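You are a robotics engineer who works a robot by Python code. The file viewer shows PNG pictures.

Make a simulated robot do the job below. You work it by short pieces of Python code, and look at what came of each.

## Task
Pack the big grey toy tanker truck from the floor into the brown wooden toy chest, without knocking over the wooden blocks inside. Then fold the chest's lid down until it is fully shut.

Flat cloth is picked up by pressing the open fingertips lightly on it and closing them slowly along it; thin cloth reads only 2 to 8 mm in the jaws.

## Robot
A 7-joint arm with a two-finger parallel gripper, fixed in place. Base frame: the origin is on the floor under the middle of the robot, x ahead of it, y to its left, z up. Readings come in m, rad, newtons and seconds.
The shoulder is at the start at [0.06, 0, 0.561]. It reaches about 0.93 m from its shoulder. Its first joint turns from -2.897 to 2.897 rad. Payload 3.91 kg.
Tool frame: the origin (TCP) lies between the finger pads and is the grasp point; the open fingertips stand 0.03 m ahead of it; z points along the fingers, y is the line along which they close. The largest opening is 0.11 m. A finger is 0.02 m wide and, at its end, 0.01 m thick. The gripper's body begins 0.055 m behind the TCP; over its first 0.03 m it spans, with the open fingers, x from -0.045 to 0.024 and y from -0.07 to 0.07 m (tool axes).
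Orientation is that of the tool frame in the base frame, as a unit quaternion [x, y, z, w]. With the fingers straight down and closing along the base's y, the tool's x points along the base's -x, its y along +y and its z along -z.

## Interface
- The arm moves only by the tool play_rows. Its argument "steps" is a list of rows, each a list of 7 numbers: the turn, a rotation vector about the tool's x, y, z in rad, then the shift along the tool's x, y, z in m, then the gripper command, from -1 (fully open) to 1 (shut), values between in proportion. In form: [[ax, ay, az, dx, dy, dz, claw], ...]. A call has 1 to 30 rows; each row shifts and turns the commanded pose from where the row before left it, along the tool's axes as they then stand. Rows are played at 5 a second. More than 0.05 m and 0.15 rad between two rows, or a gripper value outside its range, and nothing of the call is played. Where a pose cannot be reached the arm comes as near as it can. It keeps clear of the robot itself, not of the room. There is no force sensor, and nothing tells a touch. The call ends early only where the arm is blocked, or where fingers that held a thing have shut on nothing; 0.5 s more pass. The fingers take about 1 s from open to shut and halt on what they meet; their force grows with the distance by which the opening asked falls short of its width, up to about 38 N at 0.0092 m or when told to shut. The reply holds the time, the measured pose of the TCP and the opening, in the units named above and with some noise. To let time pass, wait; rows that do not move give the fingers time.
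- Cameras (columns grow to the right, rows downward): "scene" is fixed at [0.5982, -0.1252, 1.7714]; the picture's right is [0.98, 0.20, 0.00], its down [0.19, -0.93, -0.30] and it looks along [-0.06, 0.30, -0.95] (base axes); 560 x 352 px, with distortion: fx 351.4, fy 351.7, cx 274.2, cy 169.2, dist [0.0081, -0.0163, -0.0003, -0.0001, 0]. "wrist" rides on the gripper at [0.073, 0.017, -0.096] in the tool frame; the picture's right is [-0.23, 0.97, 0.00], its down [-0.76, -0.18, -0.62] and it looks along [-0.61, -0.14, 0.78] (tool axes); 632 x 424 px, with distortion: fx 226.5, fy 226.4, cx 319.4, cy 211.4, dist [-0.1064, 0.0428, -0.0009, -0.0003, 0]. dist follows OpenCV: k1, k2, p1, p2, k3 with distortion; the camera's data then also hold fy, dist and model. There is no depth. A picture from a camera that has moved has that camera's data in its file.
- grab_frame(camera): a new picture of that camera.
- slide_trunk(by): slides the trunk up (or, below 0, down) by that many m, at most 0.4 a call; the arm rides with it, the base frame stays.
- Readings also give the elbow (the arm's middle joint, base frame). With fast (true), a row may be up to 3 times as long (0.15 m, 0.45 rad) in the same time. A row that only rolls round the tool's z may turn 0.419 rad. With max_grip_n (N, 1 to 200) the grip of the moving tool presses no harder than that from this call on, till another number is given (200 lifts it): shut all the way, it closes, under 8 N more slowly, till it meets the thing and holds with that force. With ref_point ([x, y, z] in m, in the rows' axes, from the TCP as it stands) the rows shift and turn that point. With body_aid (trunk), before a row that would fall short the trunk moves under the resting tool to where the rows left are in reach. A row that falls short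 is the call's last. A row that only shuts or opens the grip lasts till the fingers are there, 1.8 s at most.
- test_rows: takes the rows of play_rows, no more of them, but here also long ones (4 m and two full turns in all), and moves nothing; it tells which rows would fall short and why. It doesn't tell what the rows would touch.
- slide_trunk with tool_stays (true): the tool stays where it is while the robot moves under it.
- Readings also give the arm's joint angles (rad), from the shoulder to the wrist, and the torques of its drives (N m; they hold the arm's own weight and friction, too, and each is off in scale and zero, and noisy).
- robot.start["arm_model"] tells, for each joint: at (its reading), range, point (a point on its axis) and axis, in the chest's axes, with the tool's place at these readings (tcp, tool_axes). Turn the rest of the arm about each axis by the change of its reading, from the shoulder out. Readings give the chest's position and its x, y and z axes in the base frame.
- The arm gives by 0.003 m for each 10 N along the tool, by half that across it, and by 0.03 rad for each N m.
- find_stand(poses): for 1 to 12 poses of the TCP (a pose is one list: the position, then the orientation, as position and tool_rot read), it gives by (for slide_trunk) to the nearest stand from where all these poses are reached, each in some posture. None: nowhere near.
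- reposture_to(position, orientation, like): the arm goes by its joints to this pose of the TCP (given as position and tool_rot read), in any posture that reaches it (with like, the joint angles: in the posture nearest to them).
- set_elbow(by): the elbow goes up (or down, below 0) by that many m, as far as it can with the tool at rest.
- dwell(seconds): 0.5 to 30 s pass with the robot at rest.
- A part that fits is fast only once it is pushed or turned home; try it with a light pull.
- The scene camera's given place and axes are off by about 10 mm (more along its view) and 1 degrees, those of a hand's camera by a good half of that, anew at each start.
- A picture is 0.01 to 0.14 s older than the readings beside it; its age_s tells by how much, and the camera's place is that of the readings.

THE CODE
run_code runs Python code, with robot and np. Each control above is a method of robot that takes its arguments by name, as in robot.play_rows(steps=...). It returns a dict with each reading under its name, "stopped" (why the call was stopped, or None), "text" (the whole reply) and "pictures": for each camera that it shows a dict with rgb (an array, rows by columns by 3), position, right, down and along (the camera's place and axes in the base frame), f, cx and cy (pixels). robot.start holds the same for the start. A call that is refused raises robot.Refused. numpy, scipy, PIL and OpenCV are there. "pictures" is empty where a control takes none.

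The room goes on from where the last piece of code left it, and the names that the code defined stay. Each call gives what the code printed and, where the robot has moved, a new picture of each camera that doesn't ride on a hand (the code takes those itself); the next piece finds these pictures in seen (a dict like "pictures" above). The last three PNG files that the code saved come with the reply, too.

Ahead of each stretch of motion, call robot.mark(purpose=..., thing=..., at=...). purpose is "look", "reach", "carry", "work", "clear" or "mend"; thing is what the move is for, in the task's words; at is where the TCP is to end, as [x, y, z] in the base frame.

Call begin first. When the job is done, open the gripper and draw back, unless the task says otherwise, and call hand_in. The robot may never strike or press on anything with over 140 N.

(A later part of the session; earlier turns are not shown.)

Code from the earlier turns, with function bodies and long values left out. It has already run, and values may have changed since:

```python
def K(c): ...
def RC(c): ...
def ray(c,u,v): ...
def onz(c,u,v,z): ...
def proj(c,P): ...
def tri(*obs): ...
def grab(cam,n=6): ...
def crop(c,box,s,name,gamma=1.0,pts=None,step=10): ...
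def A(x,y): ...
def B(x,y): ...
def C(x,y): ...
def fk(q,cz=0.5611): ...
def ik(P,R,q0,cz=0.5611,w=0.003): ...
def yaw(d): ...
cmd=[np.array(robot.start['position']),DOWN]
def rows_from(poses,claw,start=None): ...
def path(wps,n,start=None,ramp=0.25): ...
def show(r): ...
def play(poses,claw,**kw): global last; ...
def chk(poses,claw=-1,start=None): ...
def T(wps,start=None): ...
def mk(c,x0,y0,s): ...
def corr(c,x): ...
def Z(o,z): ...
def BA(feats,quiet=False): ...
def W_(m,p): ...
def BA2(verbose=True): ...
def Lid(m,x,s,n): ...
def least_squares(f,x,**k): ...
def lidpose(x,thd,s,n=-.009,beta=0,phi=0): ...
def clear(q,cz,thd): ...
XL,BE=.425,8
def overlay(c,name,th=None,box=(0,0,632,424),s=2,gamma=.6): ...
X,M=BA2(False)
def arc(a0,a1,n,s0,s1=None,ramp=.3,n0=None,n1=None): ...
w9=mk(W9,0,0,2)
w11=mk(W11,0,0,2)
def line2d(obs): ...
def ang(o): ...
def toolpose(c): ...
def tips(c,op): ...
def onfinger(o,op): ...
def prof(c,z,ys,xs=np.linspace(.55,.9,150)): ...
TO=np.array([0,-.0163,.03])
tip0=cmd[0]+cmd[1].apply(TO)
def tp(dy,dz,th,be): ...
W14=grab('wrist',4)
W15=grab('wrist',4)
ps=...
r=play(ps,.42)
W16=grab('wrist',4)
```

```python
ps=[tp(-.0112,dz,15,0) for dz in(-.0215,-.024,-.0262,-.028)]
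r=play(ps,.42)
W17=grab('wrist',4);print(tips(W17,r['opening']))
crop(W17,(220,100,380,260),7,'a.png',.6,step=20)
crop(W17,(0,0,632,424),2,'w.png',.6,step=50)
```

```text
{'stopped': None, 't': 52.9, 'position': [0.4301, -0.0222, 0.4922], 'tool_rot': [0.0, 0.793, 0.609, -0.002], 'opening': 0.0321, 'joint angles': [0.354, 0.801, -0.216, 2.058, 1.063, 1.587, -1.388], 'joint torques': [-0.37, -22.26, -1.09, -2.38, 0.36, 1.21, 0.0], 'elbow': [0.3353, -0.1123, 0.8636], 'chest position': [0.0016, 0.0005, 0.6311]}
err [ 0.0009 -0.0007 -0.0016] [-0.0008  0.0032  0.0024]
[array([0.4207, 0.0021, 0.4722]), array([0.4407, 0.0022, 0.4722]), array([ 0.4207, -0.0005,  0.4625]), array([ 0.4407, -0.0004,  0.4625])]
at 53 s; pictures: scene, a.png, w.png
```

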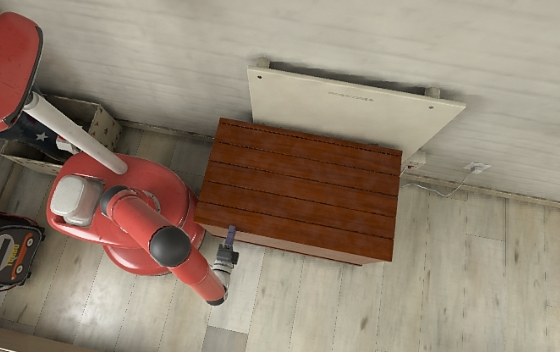

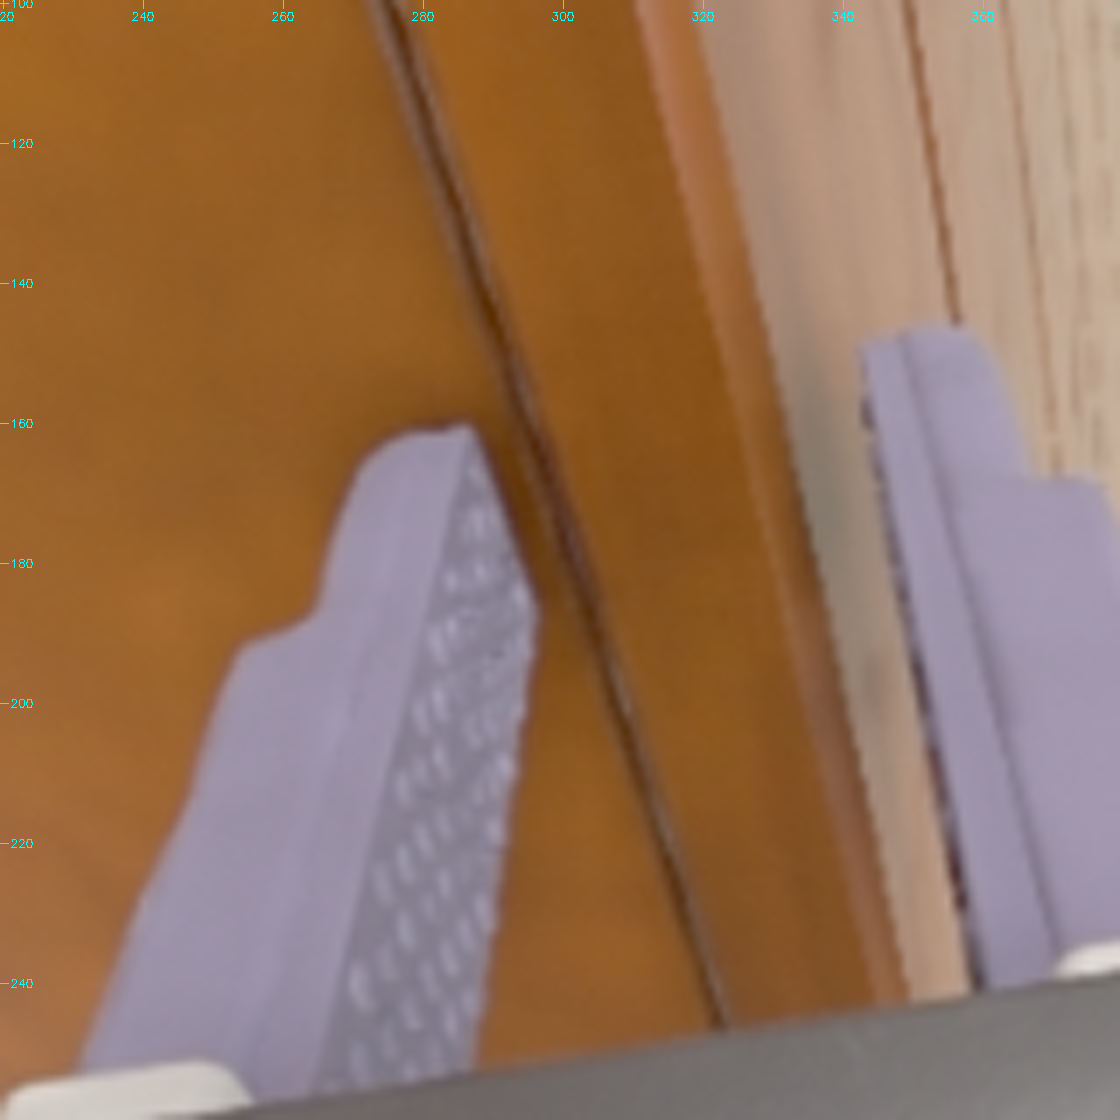

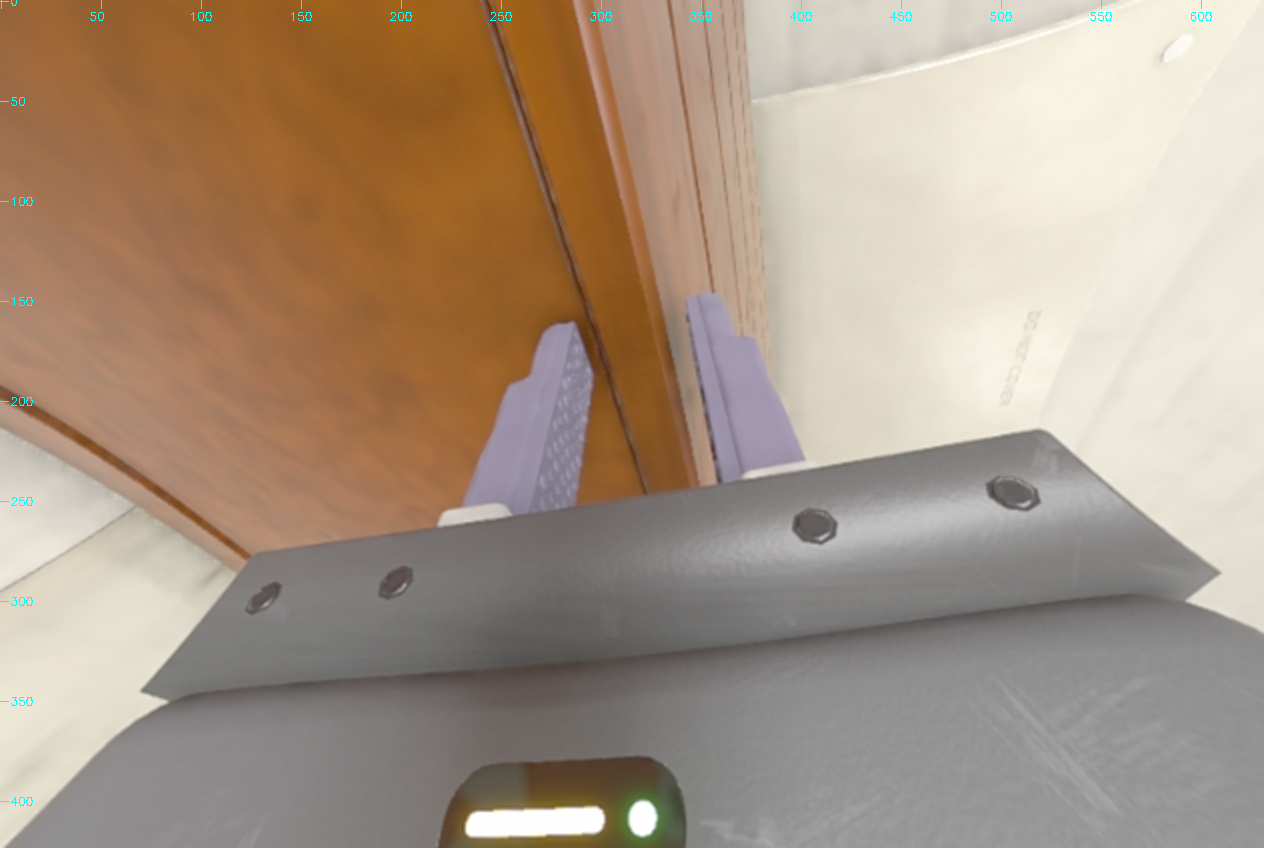

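```python
w17=mk(W17,0,0,2);a17=mk(W17,220,100,7)
print('rail back top',line2d([w17(744,2),w17(768,300),w9(657,20),w9(721,460),w11(641,2),w11(691,290)]))
def aty(o,y):
    p,d=ray(corr(o[0],X),o[1],o[2]);return p+d*(y-p[1])/d[1]
print('lid top front',aty(a17(698,2),.004),aty(a17(912,1000),.004))
print('lid under',aty(a17(392,2),.003),aty(a17(725,1025),.003))
print('rim',aty(a17(378,2),.007),aty(a17(718,1025),.007))
```

```text
rail back top (array([0.4227, 0.4987]), array([ 0.0008,  0.0003, -0.0031,  0.0045, -0.001 , -0.0008]))
lid top front [0.3913 0.004  0.4991] [0.4924 0.004  0.4989]
lid under [0.3871 0.003  0.477 ] [0.4966 0.003  0.4771]
rim [0.3876 0.007  0.4737] [0.5013 0.007  0.4741]
at 53 s; pictures: none, as the robot has not moved
```

```python
Pe=cmd[0]+np.array([0,-.095,.04])
robot.mark(purpose='clear',thing="chest's lid",at=Pe.tolist())
ps=path([(cmd[0]+[0,-.03,.003],cmd[1]),(Pe,cmd[1])],8,ramp=.4)
r=play(ps,[.3,0,-.4,-.8,-1,-1,-1,-1])
W18=grab('wrist',3);S18=grab('scene',4)
crop(W18,(0,0,632,424),2,'w.png',.7,step=50)
crop(S18,(0,0,560,352),3,'a.png',.9,step=50)
```

```text
{'stopped': None, 't': 54.8, 'position': [0.4298, -0.1163, 0.5325], 'tool_rot': [0.001, 0.793, 0.609, -0.001], 'opening': 0.1098, 'joint angles': [0.475, 0.789, -0.297, 1.885, 0.93, 1.773, -1.316], 'joint torques': [-0.07, -22.75, -1.78, -3.88, 0.33, 1.34, -0.06], 'elbow': [0.3116, -0.1417, 0.869], 'chest position': [0.0015, 0.0001, 0.6308]}
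err [ 0.0006  0.0002 -0.0013] [-0.0008  0.0004  0.0028]
at 55 s; pictures: scene, w.png, a.png
```

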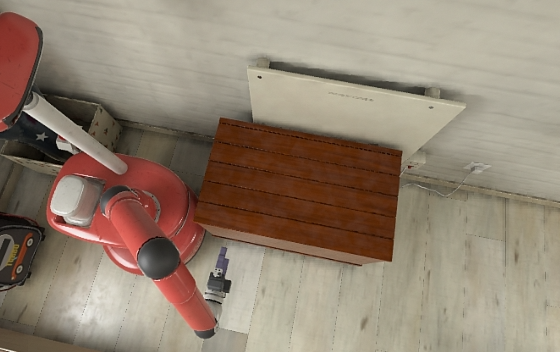

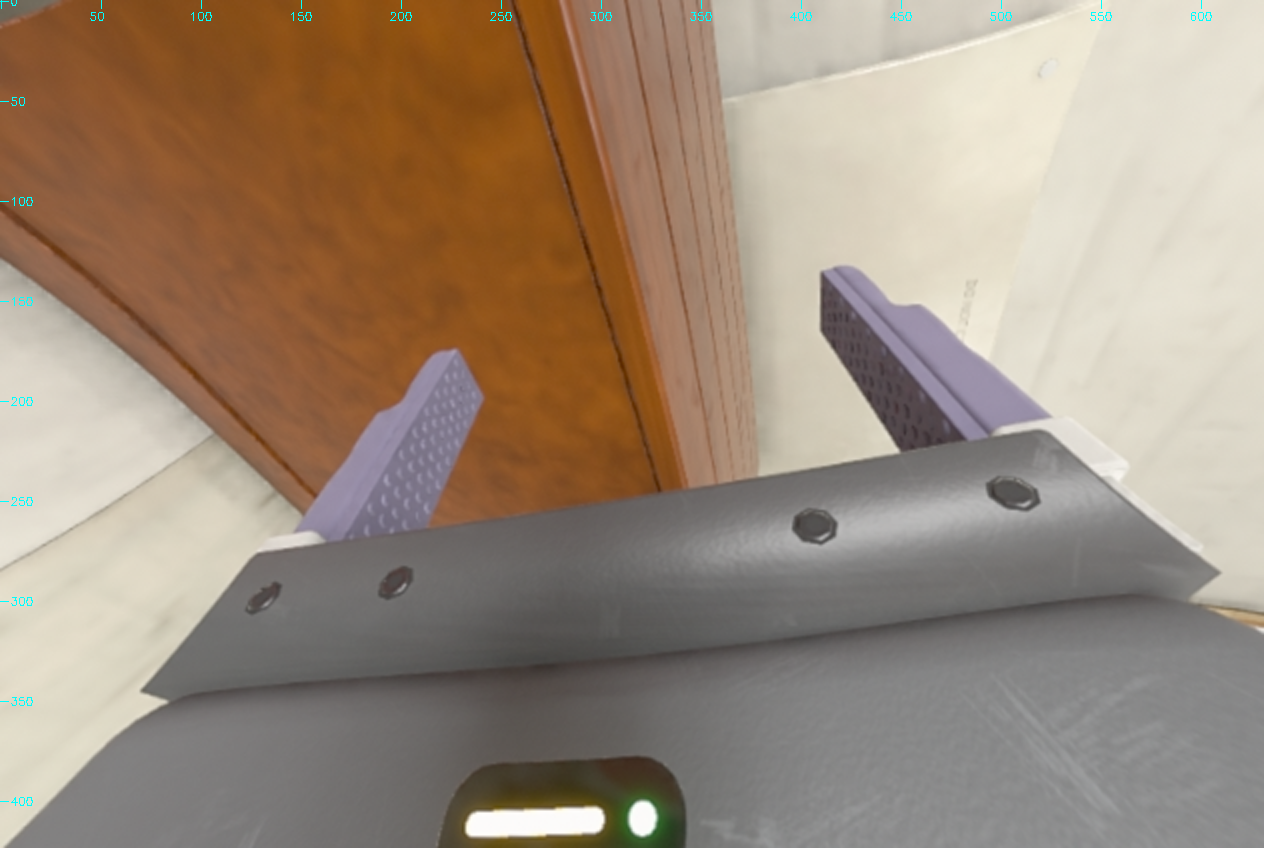

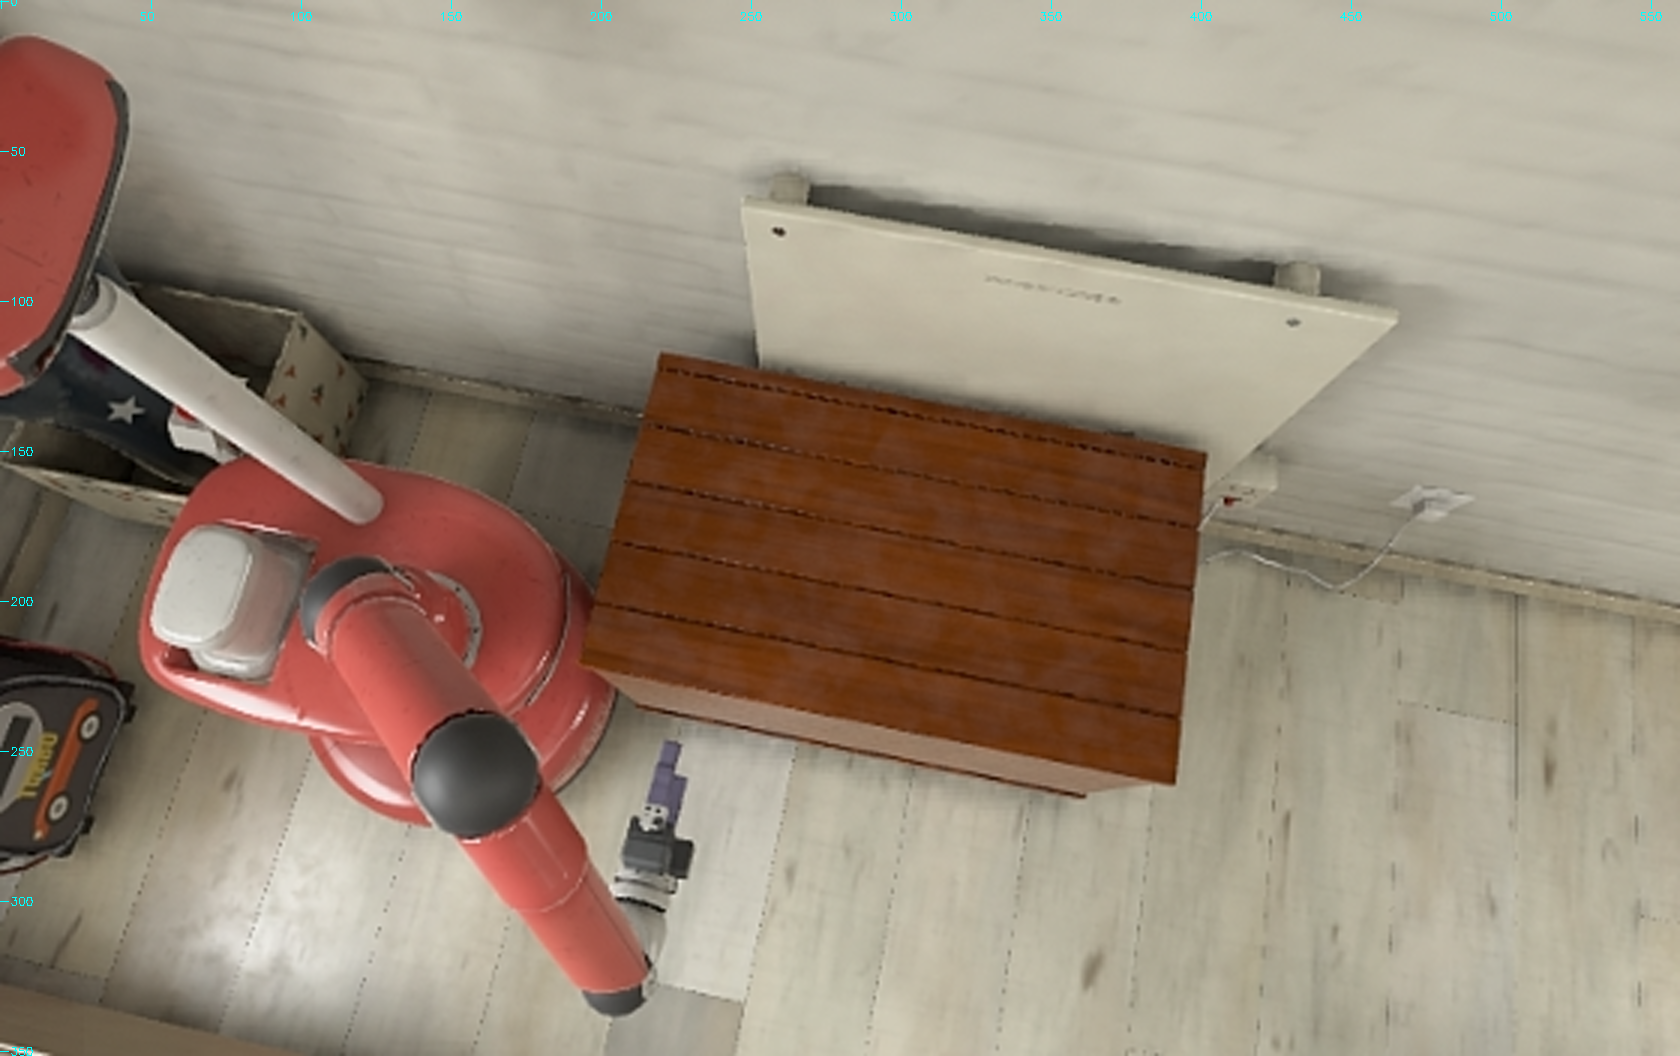

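Request:
hand_in()

```text
Handed in.
```

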